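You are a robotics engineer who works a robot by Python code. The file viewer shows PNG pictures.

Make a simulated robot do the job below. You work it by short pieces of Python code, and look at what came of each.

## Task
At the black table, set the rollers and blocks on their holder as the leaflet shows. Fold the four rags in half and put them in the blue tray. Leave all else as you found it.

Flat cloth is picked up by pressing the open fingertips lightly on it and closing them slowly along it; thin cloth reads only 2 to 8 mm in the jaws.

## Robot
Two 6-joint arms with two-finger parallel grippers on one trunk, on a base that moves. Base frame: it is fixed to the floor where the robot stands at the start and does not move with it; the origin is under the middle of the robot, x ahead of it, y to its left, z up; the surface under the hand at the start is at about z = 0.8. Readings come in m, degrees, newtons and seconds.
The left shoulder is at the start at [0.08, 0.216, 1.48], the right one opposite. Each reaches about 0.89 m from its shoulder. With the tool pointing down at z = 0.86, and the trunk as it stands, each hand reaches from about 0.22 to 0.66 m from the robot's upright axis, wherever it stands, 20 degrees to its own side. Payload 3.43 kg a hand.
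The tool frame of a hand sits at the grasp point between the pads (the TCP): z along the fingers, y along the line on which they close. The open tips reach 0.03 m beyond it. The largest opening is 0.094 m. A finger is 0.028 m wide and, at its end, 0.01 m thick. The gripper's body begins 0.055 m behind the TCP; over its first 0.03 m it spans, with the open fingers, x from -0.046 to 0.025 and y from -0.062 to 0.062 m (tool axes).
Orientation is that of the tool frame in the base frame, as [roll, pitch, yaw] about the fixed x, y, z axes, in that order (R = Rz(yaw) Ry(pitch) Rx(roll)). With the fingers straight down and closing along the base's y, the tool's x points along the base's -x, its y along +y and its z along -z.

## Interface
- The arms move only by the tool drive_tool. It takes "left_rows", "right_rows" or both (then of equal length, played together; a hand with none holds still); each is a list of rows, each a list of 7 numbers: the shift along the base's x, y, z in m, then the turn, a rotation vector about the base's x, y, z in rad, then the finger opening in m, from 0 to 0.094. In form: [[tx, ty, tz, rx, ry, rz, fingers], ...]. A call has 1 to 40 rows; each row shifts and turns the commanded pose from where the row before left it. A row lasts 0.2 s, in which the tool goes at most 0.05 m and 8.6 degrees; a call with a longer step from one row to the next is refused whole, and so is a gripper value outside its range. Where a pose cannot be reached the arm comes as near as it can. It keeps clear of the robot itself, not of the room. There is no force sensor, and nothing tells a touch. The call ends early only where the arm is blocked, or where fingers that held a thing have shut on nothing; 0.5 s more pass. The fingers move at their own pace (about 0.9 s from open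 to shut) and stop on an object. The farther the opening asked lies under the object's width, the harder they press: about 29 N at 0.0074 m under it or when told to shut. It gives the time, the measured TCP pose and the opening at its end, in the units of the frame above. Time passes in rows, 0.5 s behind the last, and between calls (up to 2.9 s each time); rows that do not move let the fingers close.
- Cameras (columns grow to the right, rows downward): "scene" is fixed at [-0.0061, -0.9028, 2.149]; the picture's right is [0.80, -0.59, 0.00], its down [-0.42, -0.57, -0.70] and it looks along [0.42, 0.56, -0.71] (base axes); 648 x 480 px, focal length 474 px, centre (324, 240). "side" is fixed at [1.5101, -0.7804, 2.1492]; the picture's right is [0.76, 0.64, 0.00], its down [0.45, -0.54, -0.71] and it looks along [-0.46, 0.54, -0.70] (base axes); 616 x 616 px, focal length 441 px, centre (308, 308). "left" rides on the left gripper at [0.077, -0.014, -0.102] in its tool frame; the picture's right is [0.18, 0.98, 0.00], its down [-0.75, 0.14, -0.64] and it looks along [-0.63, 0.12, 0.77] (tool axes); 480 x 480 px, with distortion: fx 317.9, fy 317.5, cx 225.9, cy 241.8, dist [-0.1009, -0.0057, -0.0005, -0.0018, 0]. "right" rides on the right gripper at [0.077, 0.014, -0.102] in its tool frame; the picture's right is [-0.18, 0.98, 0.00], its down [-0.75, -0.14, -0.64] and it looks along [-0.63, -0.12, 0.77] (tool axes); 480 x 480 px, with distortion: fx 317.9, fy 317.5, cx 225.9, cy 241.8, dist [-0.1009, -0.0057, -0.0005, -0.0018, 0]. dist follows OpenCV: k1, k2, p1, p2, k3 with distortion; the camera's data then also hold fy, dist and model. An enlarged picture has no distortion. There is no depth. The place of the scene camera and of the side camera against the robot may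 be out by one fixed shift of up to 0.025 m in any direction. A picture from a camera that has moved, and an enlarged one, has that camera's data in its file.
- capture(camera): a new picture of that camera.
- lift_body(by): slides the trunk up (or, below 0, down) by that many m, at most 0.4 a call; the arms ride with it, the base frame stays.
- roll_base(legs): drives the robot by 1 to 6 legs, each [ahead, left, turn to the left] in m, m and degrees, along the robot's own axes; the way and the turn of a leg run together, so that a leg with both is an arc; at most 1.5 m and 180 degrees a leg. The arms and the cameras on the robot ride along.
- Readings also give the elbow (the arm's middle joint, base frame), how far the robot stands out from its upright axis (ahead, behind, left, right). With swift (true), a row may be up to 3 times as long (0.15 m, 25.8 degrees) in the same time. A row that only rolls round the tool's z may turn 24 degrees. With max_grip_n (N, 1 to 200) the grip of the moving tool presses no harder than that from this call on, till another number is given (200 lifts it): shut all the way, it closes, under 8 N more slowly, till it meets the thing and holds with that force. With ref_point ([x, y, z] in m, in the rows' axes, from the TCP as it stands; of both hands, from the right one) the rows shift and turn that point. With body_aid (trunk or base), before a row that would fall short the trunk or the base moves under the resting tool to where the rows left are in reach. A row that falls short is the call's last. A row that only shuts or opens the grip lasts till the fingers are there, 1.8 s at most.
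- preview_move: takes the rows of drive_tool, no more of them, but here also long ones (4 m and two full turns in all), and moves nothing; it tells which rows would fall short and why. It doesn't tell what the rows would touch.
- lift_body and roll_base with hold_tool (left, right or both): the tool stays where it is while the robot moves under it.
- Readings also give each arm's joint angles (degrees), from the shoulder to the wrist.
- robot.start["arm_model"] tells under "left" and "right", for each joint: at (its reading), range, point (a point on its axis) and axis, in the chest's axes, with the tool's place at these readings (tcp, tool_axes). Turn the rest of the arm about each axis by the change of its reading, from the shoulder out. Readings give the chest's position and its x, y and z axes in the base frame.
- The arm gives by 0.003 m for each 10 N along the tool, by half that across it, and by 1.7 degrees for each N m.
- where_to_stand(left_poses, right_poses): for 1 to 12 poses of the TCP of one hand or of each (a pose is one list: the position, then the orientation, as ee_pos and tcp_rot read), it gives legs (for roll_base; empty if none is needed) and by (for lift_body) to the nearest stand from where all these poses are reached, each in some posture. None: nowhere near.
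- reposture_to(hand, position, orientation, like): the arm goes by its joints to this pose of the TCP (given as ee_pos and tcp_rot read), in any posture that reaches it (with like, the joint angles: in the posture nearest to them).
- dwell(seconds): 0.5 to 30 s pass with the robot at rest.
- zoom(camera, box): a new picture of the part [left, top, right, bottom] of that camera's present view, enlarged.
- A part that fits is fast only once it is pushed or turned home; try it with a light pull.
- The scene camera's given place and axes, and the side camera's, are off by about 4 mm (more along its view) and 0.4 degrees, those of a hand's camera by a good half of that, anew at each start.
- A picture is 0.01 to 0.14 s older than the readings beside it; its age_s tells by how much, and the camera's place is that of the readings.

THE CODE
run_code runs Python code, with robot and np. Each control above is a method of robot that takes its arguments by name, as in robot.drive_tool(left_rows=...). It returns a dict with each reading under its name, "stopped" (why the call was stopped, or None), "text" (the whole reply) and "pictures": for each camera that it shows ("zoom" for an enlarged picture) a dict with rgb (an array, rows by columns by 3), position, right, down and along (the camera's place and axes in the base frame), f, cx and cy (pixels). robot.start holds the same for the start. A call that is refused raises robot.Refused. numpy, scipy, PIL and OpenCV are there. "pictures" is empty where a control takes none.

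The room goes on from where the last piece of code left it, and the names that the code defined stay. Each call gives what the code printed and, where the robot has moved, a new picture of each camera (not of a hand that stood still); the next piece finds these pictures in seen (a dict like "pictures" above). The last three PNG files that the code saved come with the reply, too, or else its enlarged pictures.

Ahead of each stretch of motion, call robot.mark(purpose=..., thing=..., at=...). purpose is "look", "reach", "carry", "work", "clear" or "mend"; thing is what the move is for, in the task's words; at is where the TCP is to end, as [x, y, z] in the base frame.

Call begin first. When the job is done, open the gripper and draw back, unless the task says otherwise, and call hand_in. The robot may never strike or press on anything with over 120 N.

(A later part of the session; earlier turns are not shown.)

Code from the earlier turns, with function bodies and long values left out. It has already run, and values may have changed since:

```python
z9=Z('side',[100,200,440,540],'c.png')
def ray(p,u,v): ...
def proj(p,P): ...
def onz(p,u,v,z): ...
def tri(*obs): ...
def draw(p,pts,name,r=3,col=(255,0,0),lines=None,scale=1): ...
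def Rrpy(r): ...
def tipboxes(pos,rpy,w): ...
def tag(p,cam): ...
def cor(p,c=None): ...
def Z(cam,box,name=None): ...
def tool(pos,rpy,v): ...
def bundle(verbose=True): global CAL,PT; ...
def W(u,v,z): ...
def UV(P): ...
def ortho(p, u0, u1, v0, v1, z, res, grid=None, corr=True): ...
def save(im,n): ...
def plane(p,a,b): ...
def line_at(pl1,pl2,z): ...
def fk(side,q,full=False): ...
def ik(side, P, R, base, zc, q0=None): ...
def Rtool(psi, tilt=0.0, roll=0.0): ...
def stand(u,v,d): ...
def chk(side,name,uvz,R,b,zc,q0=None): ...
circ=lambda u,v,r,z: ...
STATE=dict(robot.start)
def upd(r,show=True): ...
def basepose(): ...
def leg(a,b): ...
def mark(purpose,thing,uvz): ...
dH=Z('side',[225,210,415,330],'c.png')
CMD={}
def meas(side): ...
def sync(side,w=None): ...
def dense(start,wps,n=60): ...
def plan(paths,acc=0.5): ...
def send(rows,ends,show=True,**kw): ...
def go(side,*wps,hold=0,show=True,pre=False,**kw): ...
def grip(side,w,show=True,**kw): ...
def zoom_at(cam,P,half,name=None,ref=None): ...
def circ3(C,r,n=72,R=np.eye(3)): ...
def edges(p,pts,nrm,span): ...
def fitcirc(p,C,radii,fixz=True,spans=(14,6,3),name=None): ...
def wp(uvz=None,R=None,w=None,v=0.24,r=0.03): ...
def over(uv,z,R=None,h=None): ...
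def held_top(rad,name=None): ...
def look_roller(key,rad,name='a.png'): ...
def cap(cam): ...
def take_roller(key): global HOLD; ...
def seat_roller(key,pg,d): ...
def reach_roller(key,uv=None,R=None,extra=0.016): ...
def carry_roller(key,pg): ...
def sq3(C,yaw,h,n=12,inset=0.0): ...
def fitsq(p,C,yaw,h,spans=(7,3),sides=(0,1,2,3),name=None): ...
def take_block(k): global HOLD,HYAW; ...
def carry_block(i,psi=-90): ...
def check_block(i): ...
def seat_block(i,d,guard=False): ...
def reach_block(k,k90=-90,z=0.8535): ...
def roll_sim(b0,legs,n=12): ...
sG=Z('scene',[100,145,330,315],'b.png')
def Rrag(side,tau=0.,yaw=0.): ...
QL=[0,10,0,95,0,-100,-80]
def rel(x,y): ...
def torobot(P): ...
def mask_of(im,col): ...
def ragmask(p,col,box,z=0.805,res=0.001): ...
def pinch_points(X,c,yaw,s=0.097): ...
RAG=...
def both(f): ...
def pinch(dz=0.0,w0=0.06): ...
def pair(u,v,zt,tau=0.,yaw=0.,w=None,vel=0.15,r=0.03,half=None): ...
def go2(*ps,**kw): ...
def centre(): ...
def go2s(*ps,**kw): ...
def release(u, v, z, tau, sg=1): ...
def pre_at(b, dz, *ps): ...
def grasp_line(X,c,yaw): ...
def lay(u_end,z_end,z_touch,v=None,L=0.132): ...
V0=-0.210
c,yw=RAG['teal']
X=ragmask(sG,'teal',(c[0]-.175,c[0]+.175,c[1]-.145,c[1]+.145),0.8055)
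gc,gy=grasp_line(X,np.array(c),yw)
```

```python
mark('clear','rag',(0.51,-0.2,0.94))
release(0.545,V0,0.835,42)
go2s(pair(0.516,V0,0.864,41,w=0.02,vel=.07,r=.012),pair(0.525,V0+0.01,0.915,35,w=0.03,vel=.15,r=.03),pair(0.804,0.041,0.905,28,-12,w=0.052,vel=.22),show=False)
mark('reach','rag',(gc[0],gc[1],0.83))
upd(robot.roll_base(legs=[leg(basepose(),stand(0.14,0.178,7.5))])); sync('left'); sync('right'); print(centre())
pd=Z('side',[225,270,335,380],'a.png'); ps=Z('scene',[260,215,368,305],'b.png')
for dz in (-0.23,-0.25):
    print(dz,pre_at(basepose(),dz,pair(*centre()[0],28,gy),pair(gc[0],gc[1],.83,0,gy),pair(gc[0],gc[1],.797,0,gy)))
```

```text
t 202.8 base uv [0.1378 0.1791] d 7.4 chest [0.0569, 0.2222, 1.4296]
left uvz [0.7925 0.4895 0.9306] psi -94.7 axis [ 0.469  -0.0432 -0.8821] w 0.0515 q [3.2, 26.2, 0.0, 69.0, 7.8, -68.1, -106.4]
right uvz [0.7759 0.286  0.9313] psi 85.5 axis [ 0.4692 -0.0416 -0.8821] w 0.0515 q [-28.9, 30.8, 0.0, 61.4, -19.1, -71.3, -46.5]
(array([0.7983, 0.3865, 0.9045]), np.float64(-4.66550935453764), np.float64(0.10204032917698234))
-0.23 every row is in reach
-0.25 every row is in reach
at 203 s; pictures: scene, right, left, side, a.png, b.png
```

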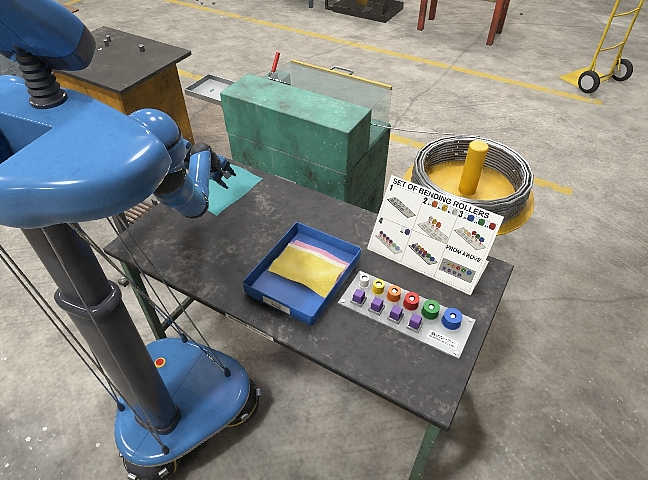

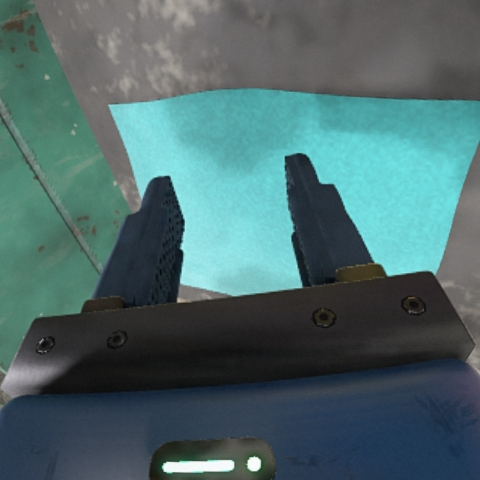

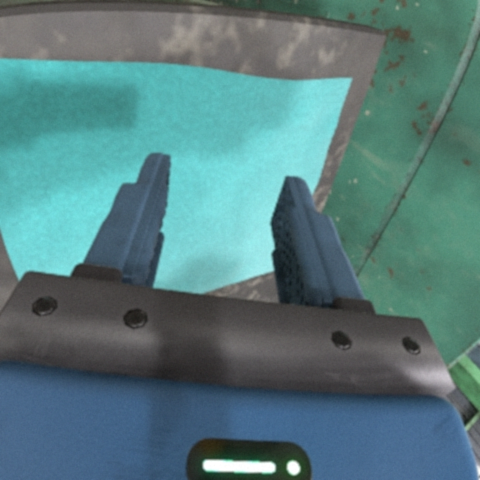

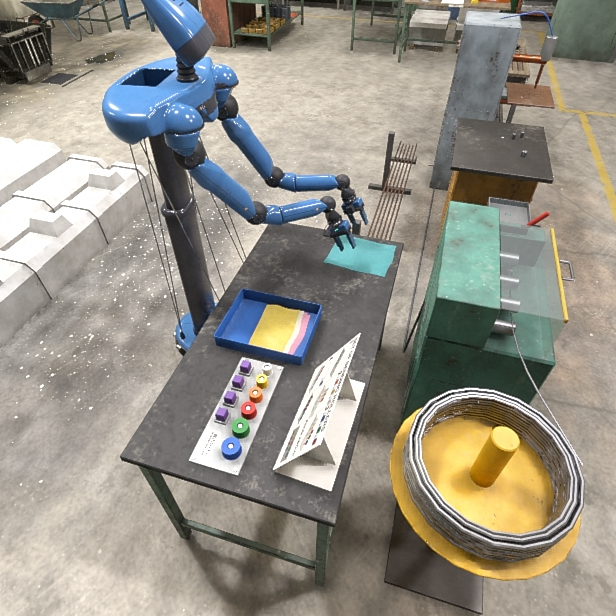

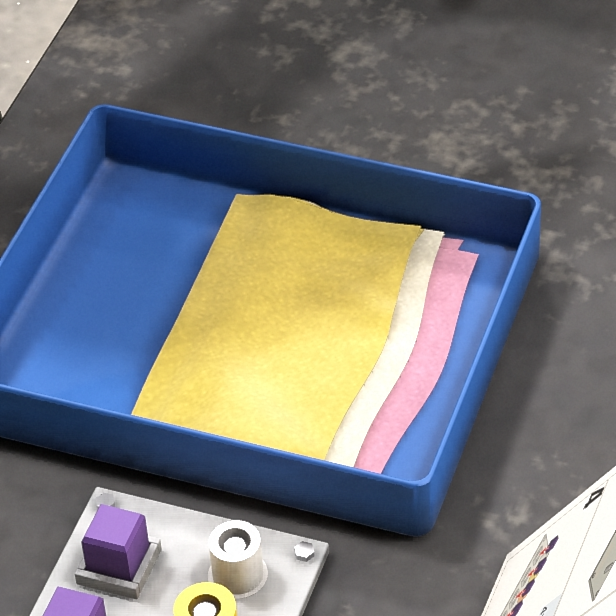

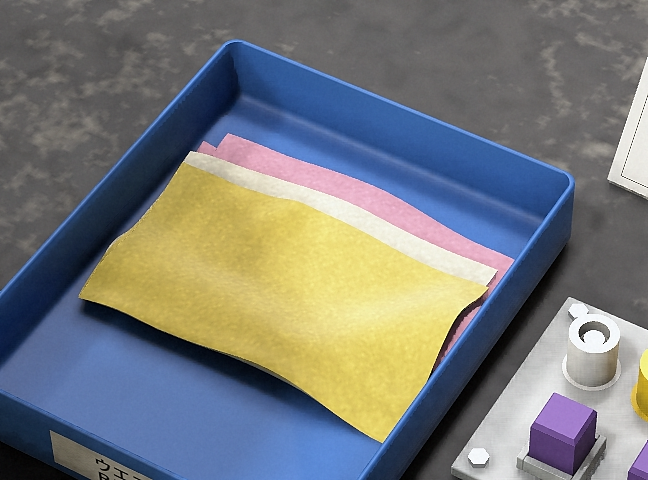

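```python
X,e=tri((cor(sG),35,154),(cor(dH),429,148)); print('post top',UV(X),e)
for nm,o in dict(fold_l=[(ps,79,296),(pd,235,195)],edge_l=[(ps,186,162),(pd,421,226)]).items():
    X2,e=tri(*[(cor(p),u,v) for p,u,v in o]); print(nm,UV(X2),e)
assert UV(X)[1]>0.62
upd(robot.lift_body(by=-0.245,hold_tool='both')); sync('left'); sync('right')
go2s(pair(gc[0],gc[1],0.835,0,gy,vel=.15,r=.015),pair(gc[0],gc[1],0.81,0,gy,vel=.08))
save(np.hstack([ortho(p,0.65,1.0,0.24,0.55,0.804,0.0008,0.02) for p in (cap('right'),cap('left'))]),'b.png')
```

```text
post top [0.6944 1.0269 0.5625] [0.0032863910829955376, 0.0032863910829954946]
fold_l [ 0.5212 -0.0883  0.8197] [0.0008197540273957916, 0.000819754027395986]
edge_l [ 0.6672 -0.0804  0.8188] [0.0006606306996552691, 0.0006606306996552669]
t 206.9 base uv [0.1378 0.1788] d 7.3 chest [0.0578, 0.2197, 1.1867]
left uvz [0.793  0.4876 0.9319] psi -94.8 axis [ 0.4691 -0.0425 -0.8821] w 0.0515 q [3.2, 38.4, 0.0, 94.1, 7.5, -105.2, -101.5]
right uvz [0.776  0.2844 0.9322] psi 85.5 axis [ 0.4693 -0.04   -0.8821] w 0.0515 q [-29.0, 41.5, 0.0, 88.0, -18.9, -106.7, -58.4]
t 209.7 base uv [0.1378 0.1788] d 7.3 chest [0.0577, 0.2196, 1.1867]
left uvz [0.839  0.4889 0.84  ] psi -94.3 axis [ 0.0033 -0.002  -1.    ] w 0.0515 q [0.3, 59.9, 0.0, 38.1, 0.1, -97.9, -101.9]
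right uvz [0.8243 0.2863 0.8396] psi 85.4 axis [ 0.0004  0.0052 -1.    ] w 0.0515 q [-21.0, 61.3, 0.0, 35.3, 0.2, -96.4, -57.1]
  err mm [-0.6549 -0.0175 -0.    ] deg [-0.1148 -0.1919  0.0719]
  err mm [ 0.2134  0.8444 -0.4   ] deg [ 0.2991 -0.0235 -0.2282]
at 210 s; pictures: scene, right, left, side, b.png
```

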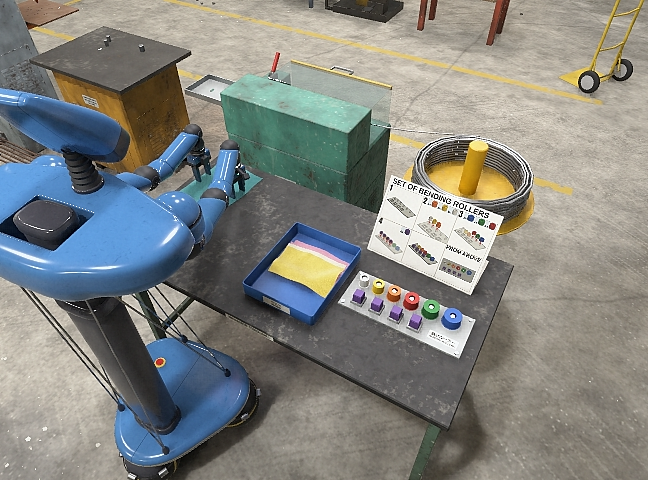

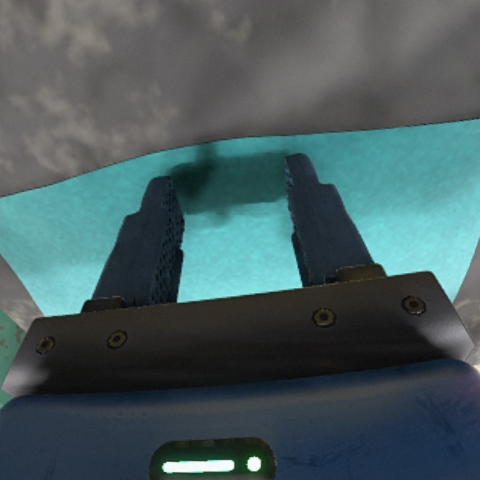

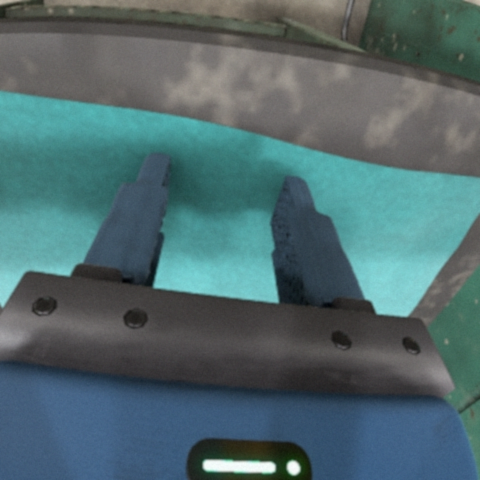

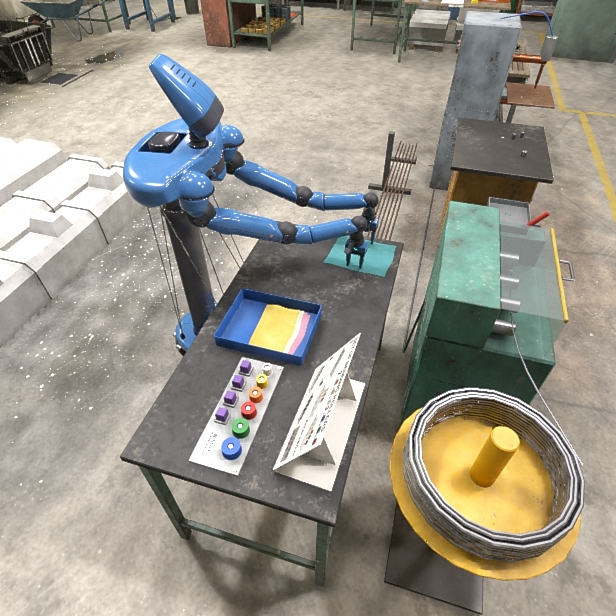

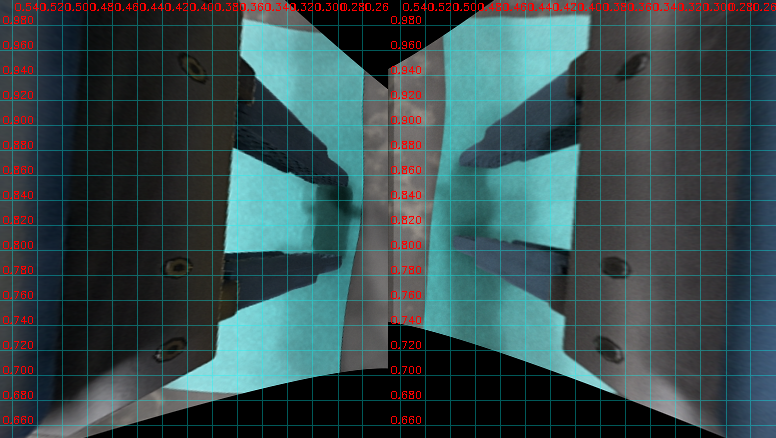

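```python
go2s(pair(gc[0]+.0007,gc[1],0.7993,0,gy,vel=.03))
e=[meas(s)[0][2]-CMD[s][0][2] for s in ('left','right')]; print(e)
assert min(e)>0.001
mark('work','rag',(gc[0],gc[1],0.83))
r=pinch(0,0.052)
pd=Z('side',[310,205,410,305],'a.png')
save(np.hstack([ortho(p,0.65,1.0,0.24,0.55,0.804,0.0008,0.02) for p in (pd,cap('right'),cap('left'))]),'b.png')
```

```text
t 210.5 base uv [0.1377 0.1788] d 7.3 chest [0.0566, 0.2187, 1.1869]
left uvz [0.8389 0.4889 0.8316] psi -94.3 axis [ 0.0052 -0.0004 -1.    ] w 0.0513 q [0.3, 60.2, 0.0, 35.9, 0.1, -95.9, -102.0]
right uvz [0.8238 0.286  0.8319] psi 85.4 axis [ 0.0003  0.0035 -1.    ] w 0.0513 q [-21.0, 61.6, 0.0, 33.1, 0.2, -94.6, -57.1]
  err mm [-1.4466  0.0224  2.3   ] deg [-0.0227 -0.2991  0.0718]
  err mm [-1.0528  0.5454  2.6   ] deg [ 0.1994 -0.0156 -0.2282]
[np.float64(0.0022999999999999687), np.float64(0.0025999999999999357)]
t 214.7 base uv [0.1377 0.1788] d 7.3 chest [0.0566, 0.2187, 1.1868]
left uvz [0.8397 0.4883 0.8316] psi -94.2 axis [ 0.007  -0.0005 -1.    ] w 0.0023 q [0.2, 60.4, 0.0, 35.5, 0.1, -95.6, -101.8]
right uvz [0.8239 0.2865 0.8319] psi 85.4 axis [ 0.0051 -0.0022 -1.    ] w 0.0025 q [-21.1, 61.6, 0.0, 33.2, -0.2, -94.6, -57.0]
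  err mm [-0.6492 -0.6515  2.38  ] deg [-0.0299 -0.3989  0.1718]
  err mm [-0.9452  1.0438  2.68  ] deg [-0.1232 -0.2913 -0.228 ]
at 215 s; pictures: scene, right, left, side, a.png, b.png
```

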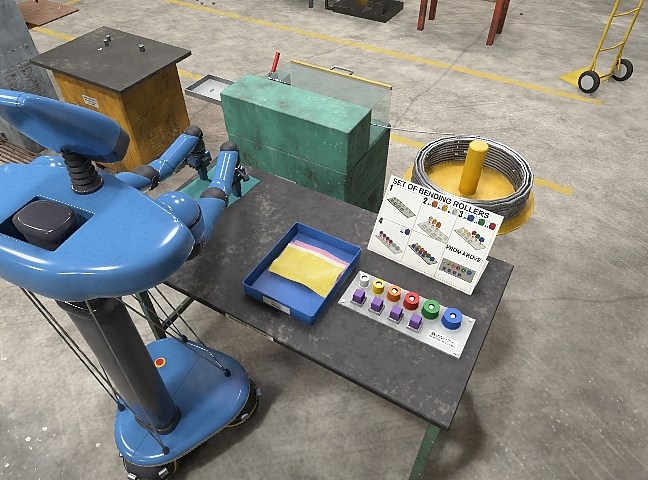

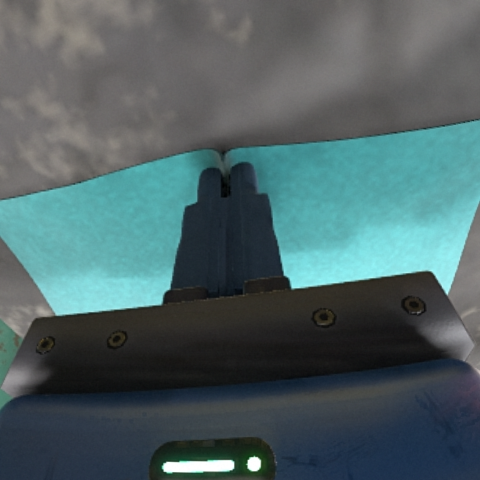

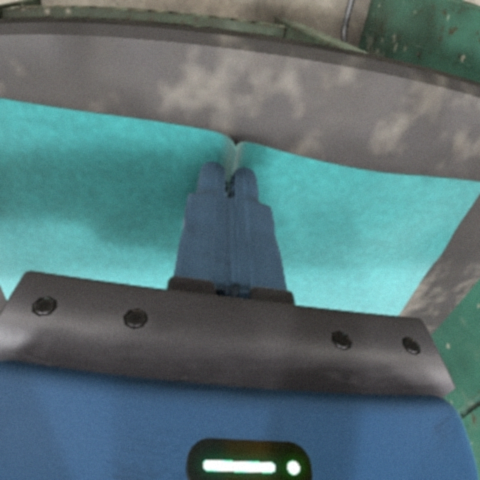

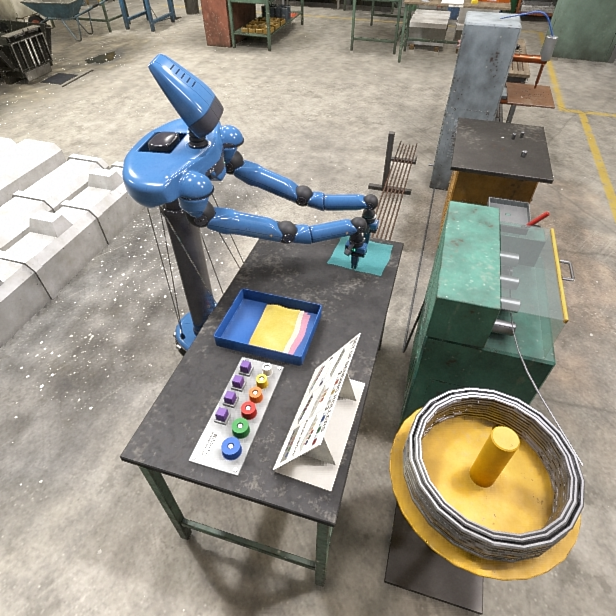

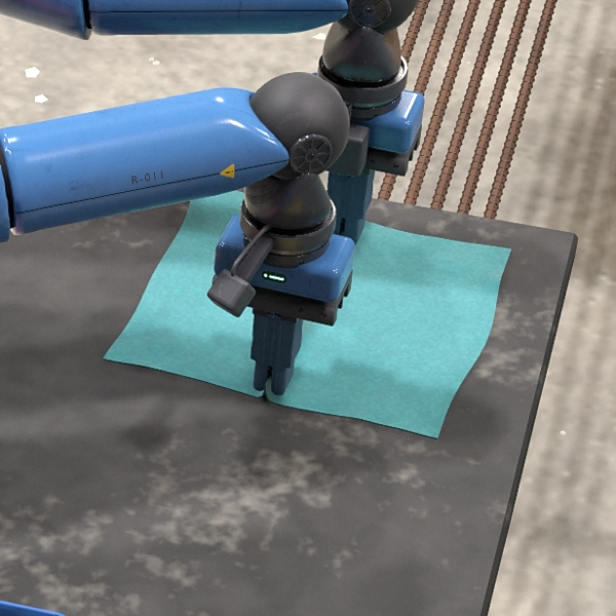

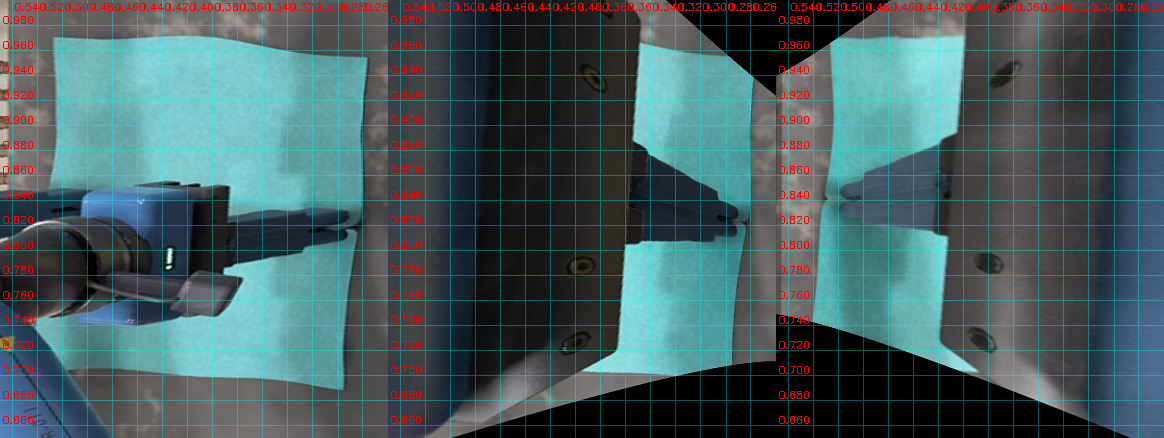

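```python
mark('work','rag',(gc[0],gc[1],1.07))
upd(robot.lift_body(by=0.243),show=False); sync('left'); sync('right'); print(centre(),STATE['left_width'],STATE['right_width'])
mark('carry','rag',(0.51,-0.21,0.86))
go2s(pair(0.76,0.27,1.035,20,2,vel=.17,r=.06),pair(0.69,0.14,1.03,30,7.3,vel=.18),show=False)
upd(robot.roll_base(legs=[leg(basepose(),stand(0.118,-0.10,0))])); sync('left'); sync('right'); print(centre())
pd=Z('side',[235,255,355,375],'a.png'); ps=Z('scene',[245,185,380,295],'b.png')
```

```text
(array([0.8326, 0.3872, 1.041 ]), np.float64(-4.171267170842868), np.float64(0.10133751740808096)) 0.0023 0.0025
t 223.5 base uv [ 0.1214 -0.1108] d -0.2 chest [0.1508, -0.0493, 1.4275]
left uvz [ 0.6434 -0.1138  1.0567] psi -90.1 axis [ 0.497  -0.0009 -0.8678] w 0.0023 q [-32.9, 14.4, 0.0, 110.1, -16.0, -98.5, -63.0]
right uvz [ 0.6422 -0.3176  1.0576] psi 89.9 axis [ 0.4955 -0.0039 -0.8686] w 0.0023 q [-1.0, 5.1, 0.0, 122.7, -0.5, -98.1, -89.4]
(array([ 0.6577, -0.2158,  1.0311]), np.float64(-0.34360459969975293), np.float64(0.10196564180209829))
at 224 s; pictures: scene, right, left, side, a.png, b.png
```

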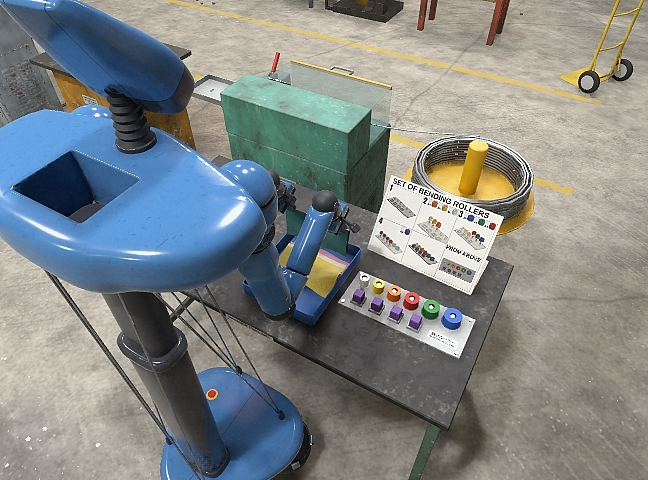

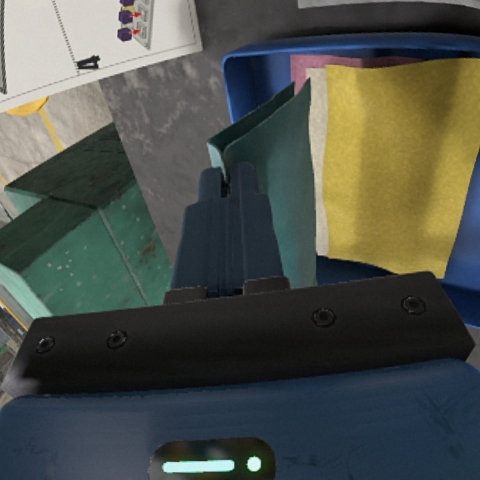

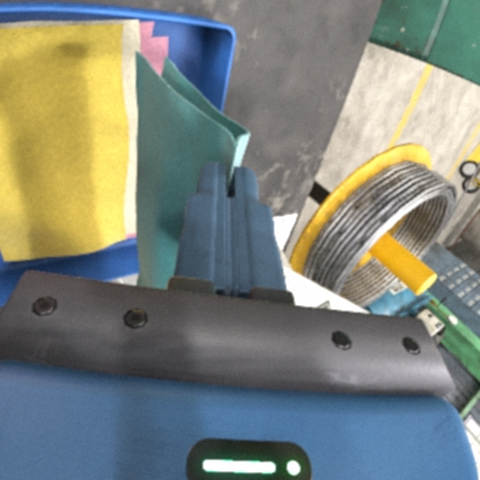

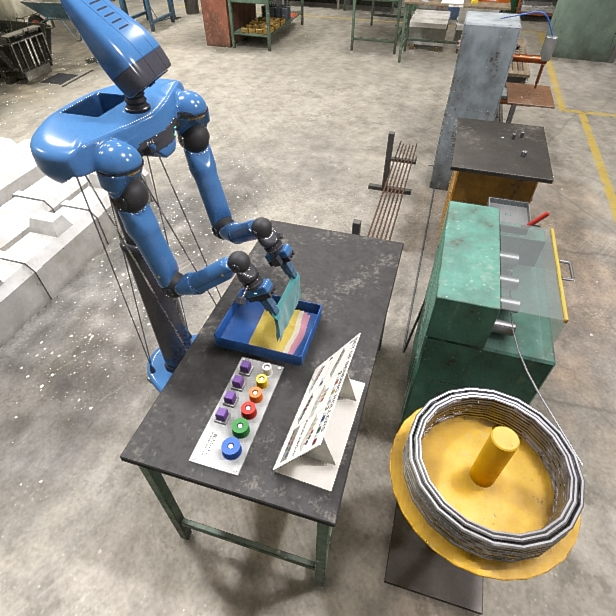

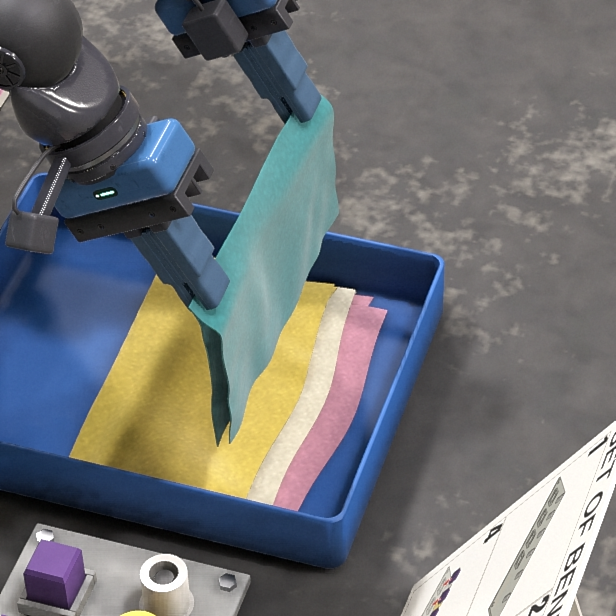

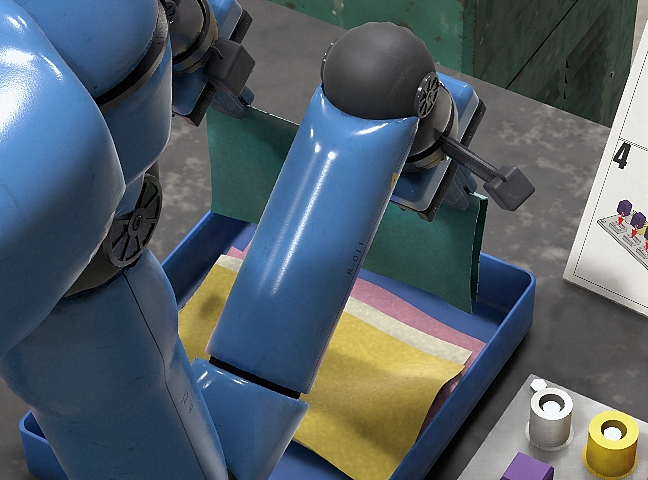

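```python
V0=-0.209
lay(0.527,0.840,0.956)
pd=Z('side',[225,270,335,380],'a.png'); ps=Z('scene',[260,215,368,305],'b.png')
```

```text
t 228.1 base uv [ 0.1213 -0.1111] d -0.2 chest [0.1514, -0.0519, 1.4275]
left uvz [ 0.5069 -0.1091  0.8624] psi -89.8 axis [ 0.6704  0.0036 -0.742 ] w 0.0023 q [-51.7, -12.1, 0.0, 99.6, -36.2, -63.7, -28.5]
right uvz [ 0.506  -0.3131  0.862 ] psi 90.2 axis [ 0.6678  0.0049 -0.7443] w 0.0023 q [-3.4, -28.2, 0.0, 111.1, -2.8, -41.1, -85.6]
  err mm [-0.0722 -2.0523  0.1057] deg [ 0.1002 -0.0998  0.1999]
  err mm [-0.9226 -2.1403 -0.2943] deg [0.1998 0.1003 0.2002]
at 228 s; pictures: scene, right, left, side, a.png, b.png
```

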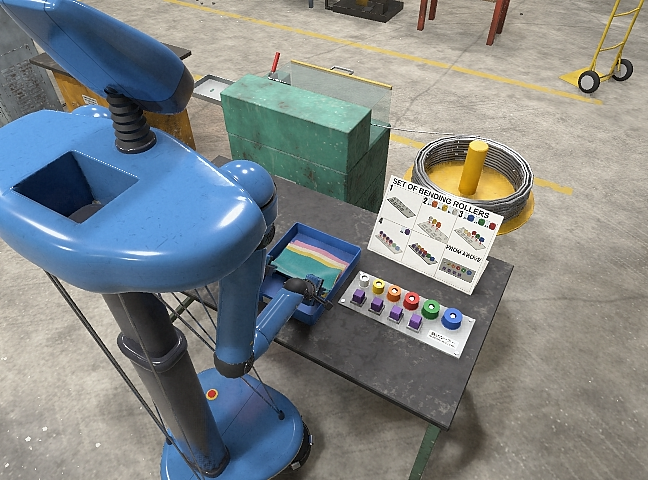

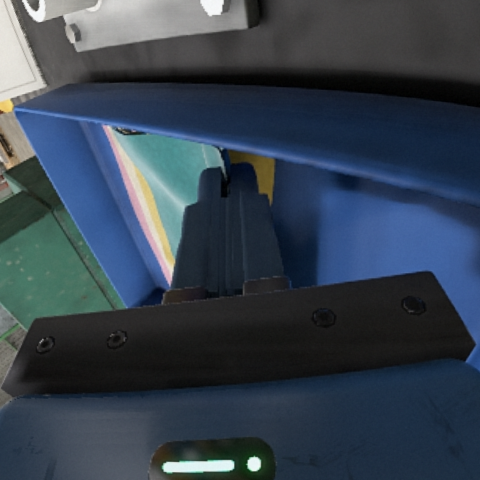

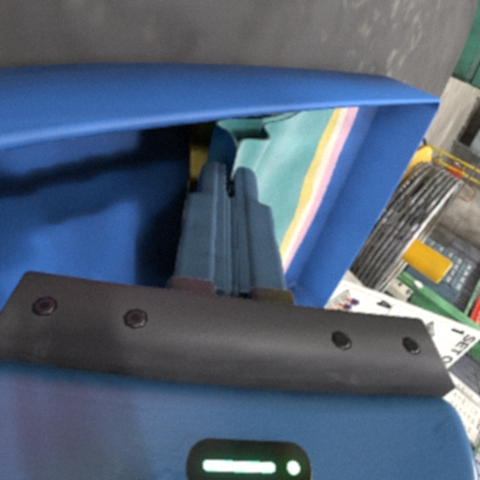

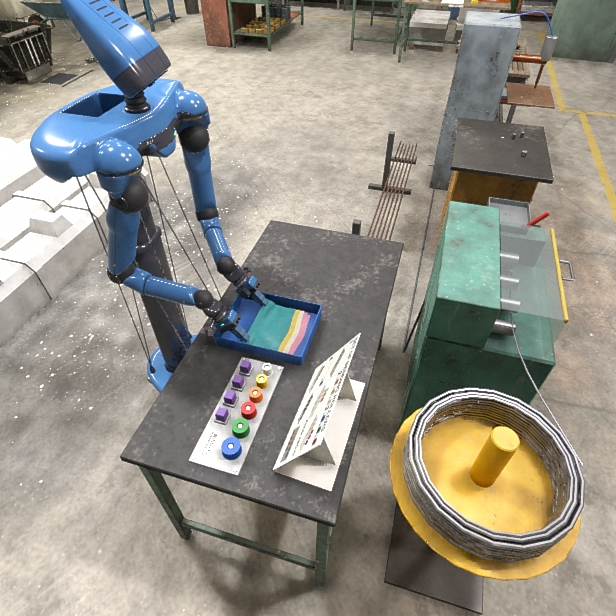

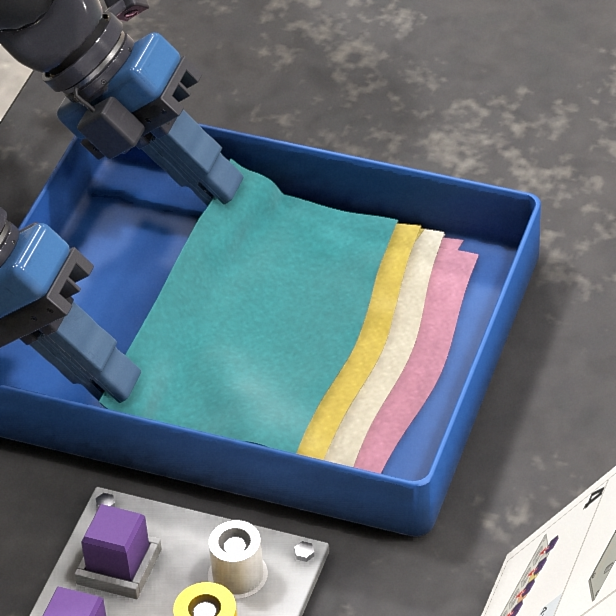

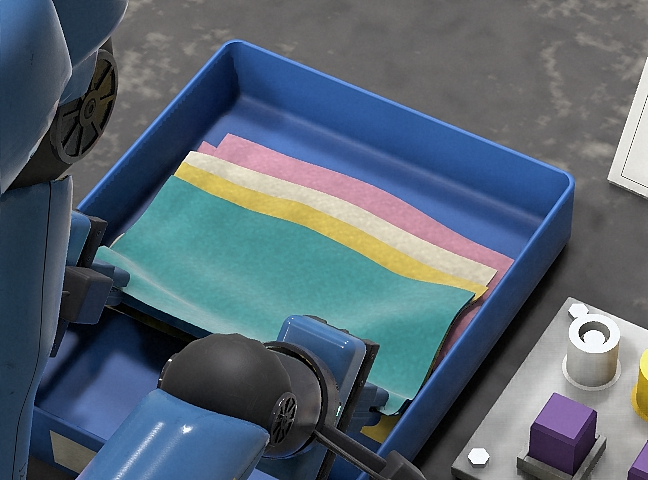

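```python
mark('clear','rag',(0.49,-0.18,1.03))
release(0.527,V0,0.840,42)
go2s(pair(0.499,V0,0.869,40,w=0.02,vel=.07,r=.012),pair(0.497,V0,0.925,33,w=0.035,vel=.15,r=.03),pair(0.50,-0.18,1.0,24,w=0.094,vel=.2,half=0.125))
pd=Z('side',[215,275,335,385],'a.png'); ps=Z('scene',[255,215,380,310],'b.png'); ph=Z('side',[180,345,320,485],'c.png')
```

```text
t 231.1 base uv [ 0.1214 -0.1111] d -0.2 chest [0.1517, -0.052, 1.4275]
left uvz [ 0.4877 -0.057   1.0274] psi -90.2 axis [ 0.4083 -0.0014 -0.9128] w 0.094 q [-38.5, -8.9, 0.0, 133.7, -15.3, -105.0, -58.1]
right uvz [ 0.4879 -0.3073  1.0274] psi 90.2 axis [ 0.4035  0.0046 -0.915 ] w 0.094 q [-4.6, -18.1, 0.0, 141.4, -1.6, -99.5, -86.4]
  err mm [-0.0775 -2.0061 -0.0064] deg [-0.0002 -0.1    -0.2   ]
  err mm [ 0.1155 -2.3463 -0.0064] deg [0.1997 0.2003 0.2003]
at 231 s; pictures: scene, right, left, side, a.png, b.png, c.png
```

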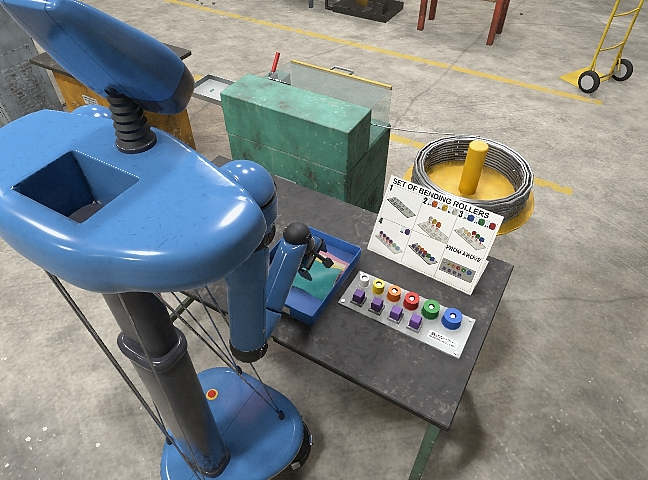

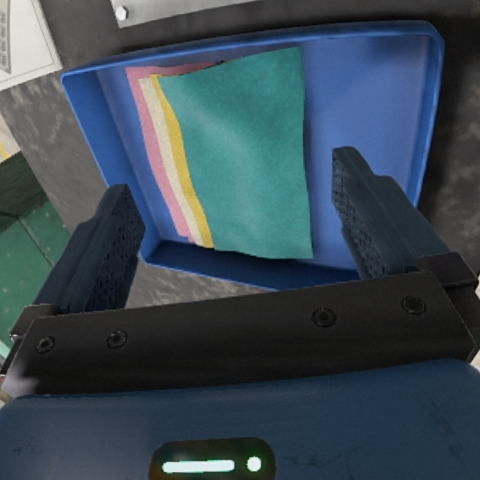

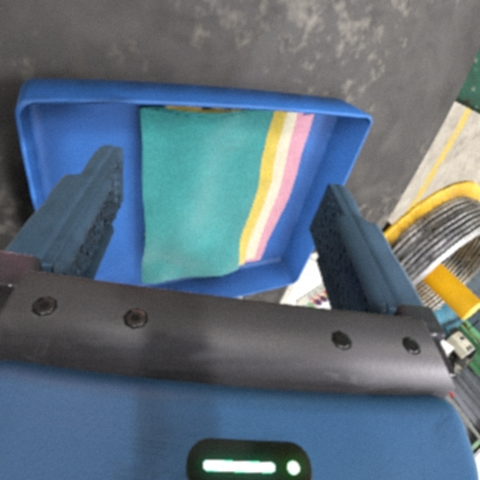

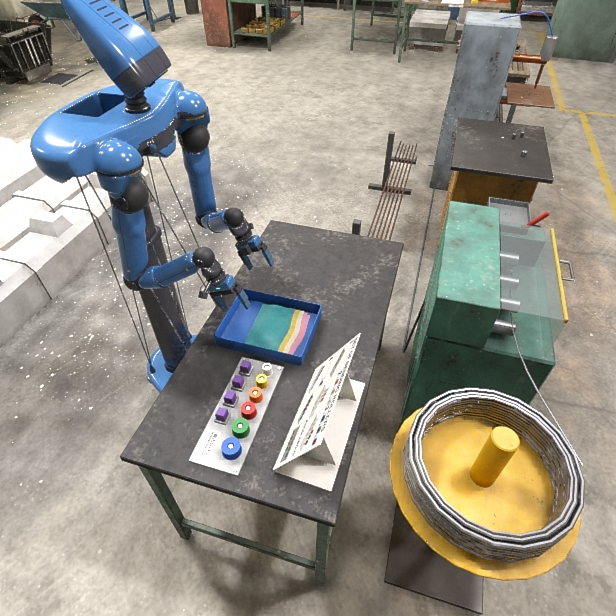

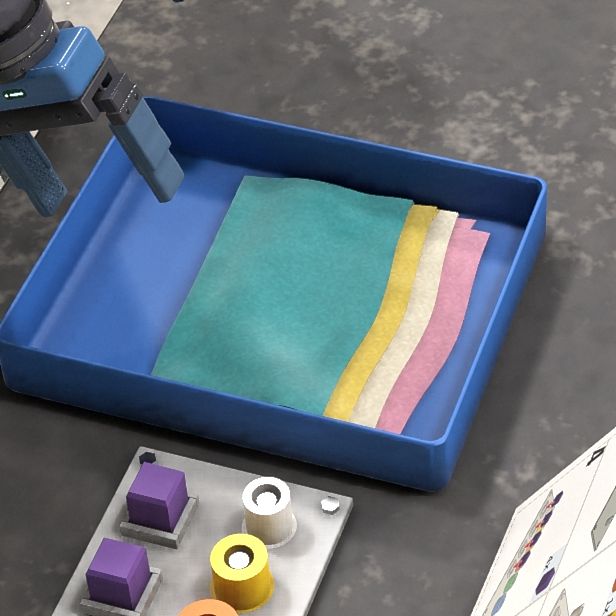

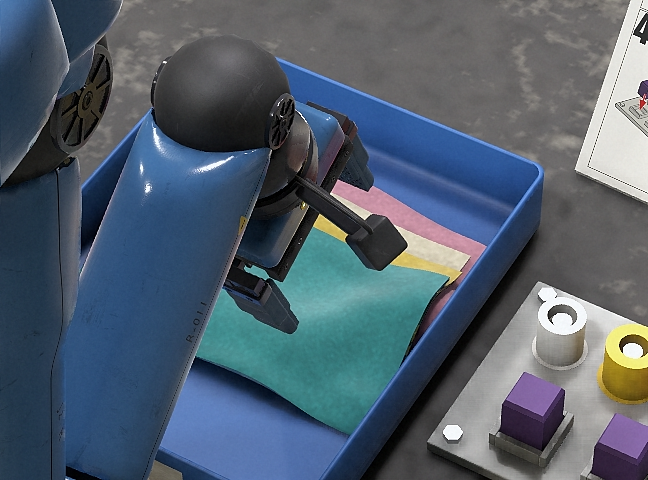

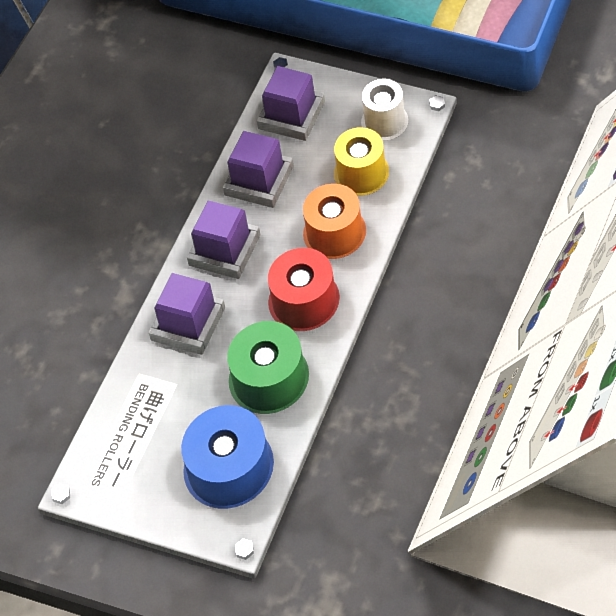

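```python
pr=cap('right'); pl=cap('left')
for nm,o in dict(fold_l=[(pd,244,177),(pr,312,259),(pl,141,107)],fold_r=[(pr,301,46),(pl,143,283)],edge_l=[(pd,414,200),(pr,214,249)],edge_r=[(pr,158,77),(ps,449,279)]).items():
    X,e=tri(*[(cor(p),u,v) for p,u,v in o]); print(nm,UV(X),np.round(e,4))
now=Z('side',[100,200,440,540])
save(np.hstack([z9['rgb'],now['rgb']]),'a.png')
a=Z('right',[110,20,330,160],'b.png')
```

```text
fold_l [ 0.5012 -0.0865  0.8145] [0.0018 0.0017 0.0008]
fold_r [ 0.5085 -0.3366  0.8103] [0.0004 0.0004]
edge_l [ 0.6473 -0.0802  0.8212] [0.0006 0.0006]
edge_r [ 0.655  -0.3255  0.8245] [0. 0.]
at 231 s; pictures: a.png, b.png
```

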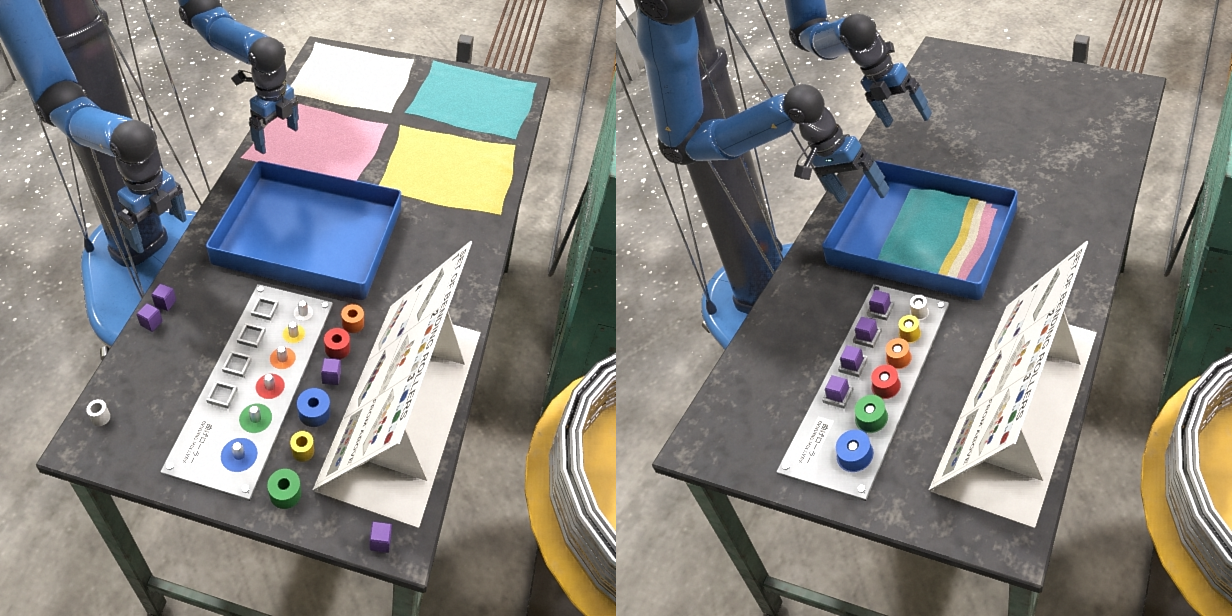

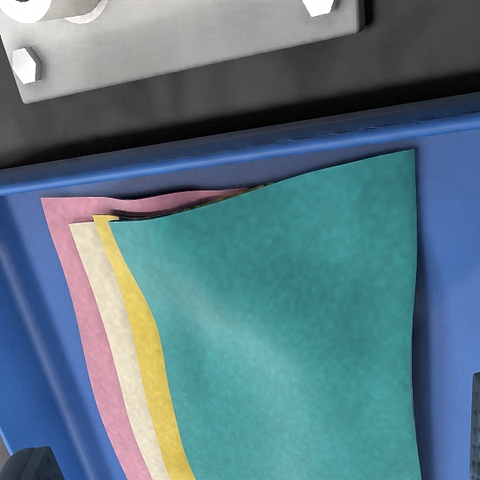

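Request:
hand_in()

```text
Handed in.
```

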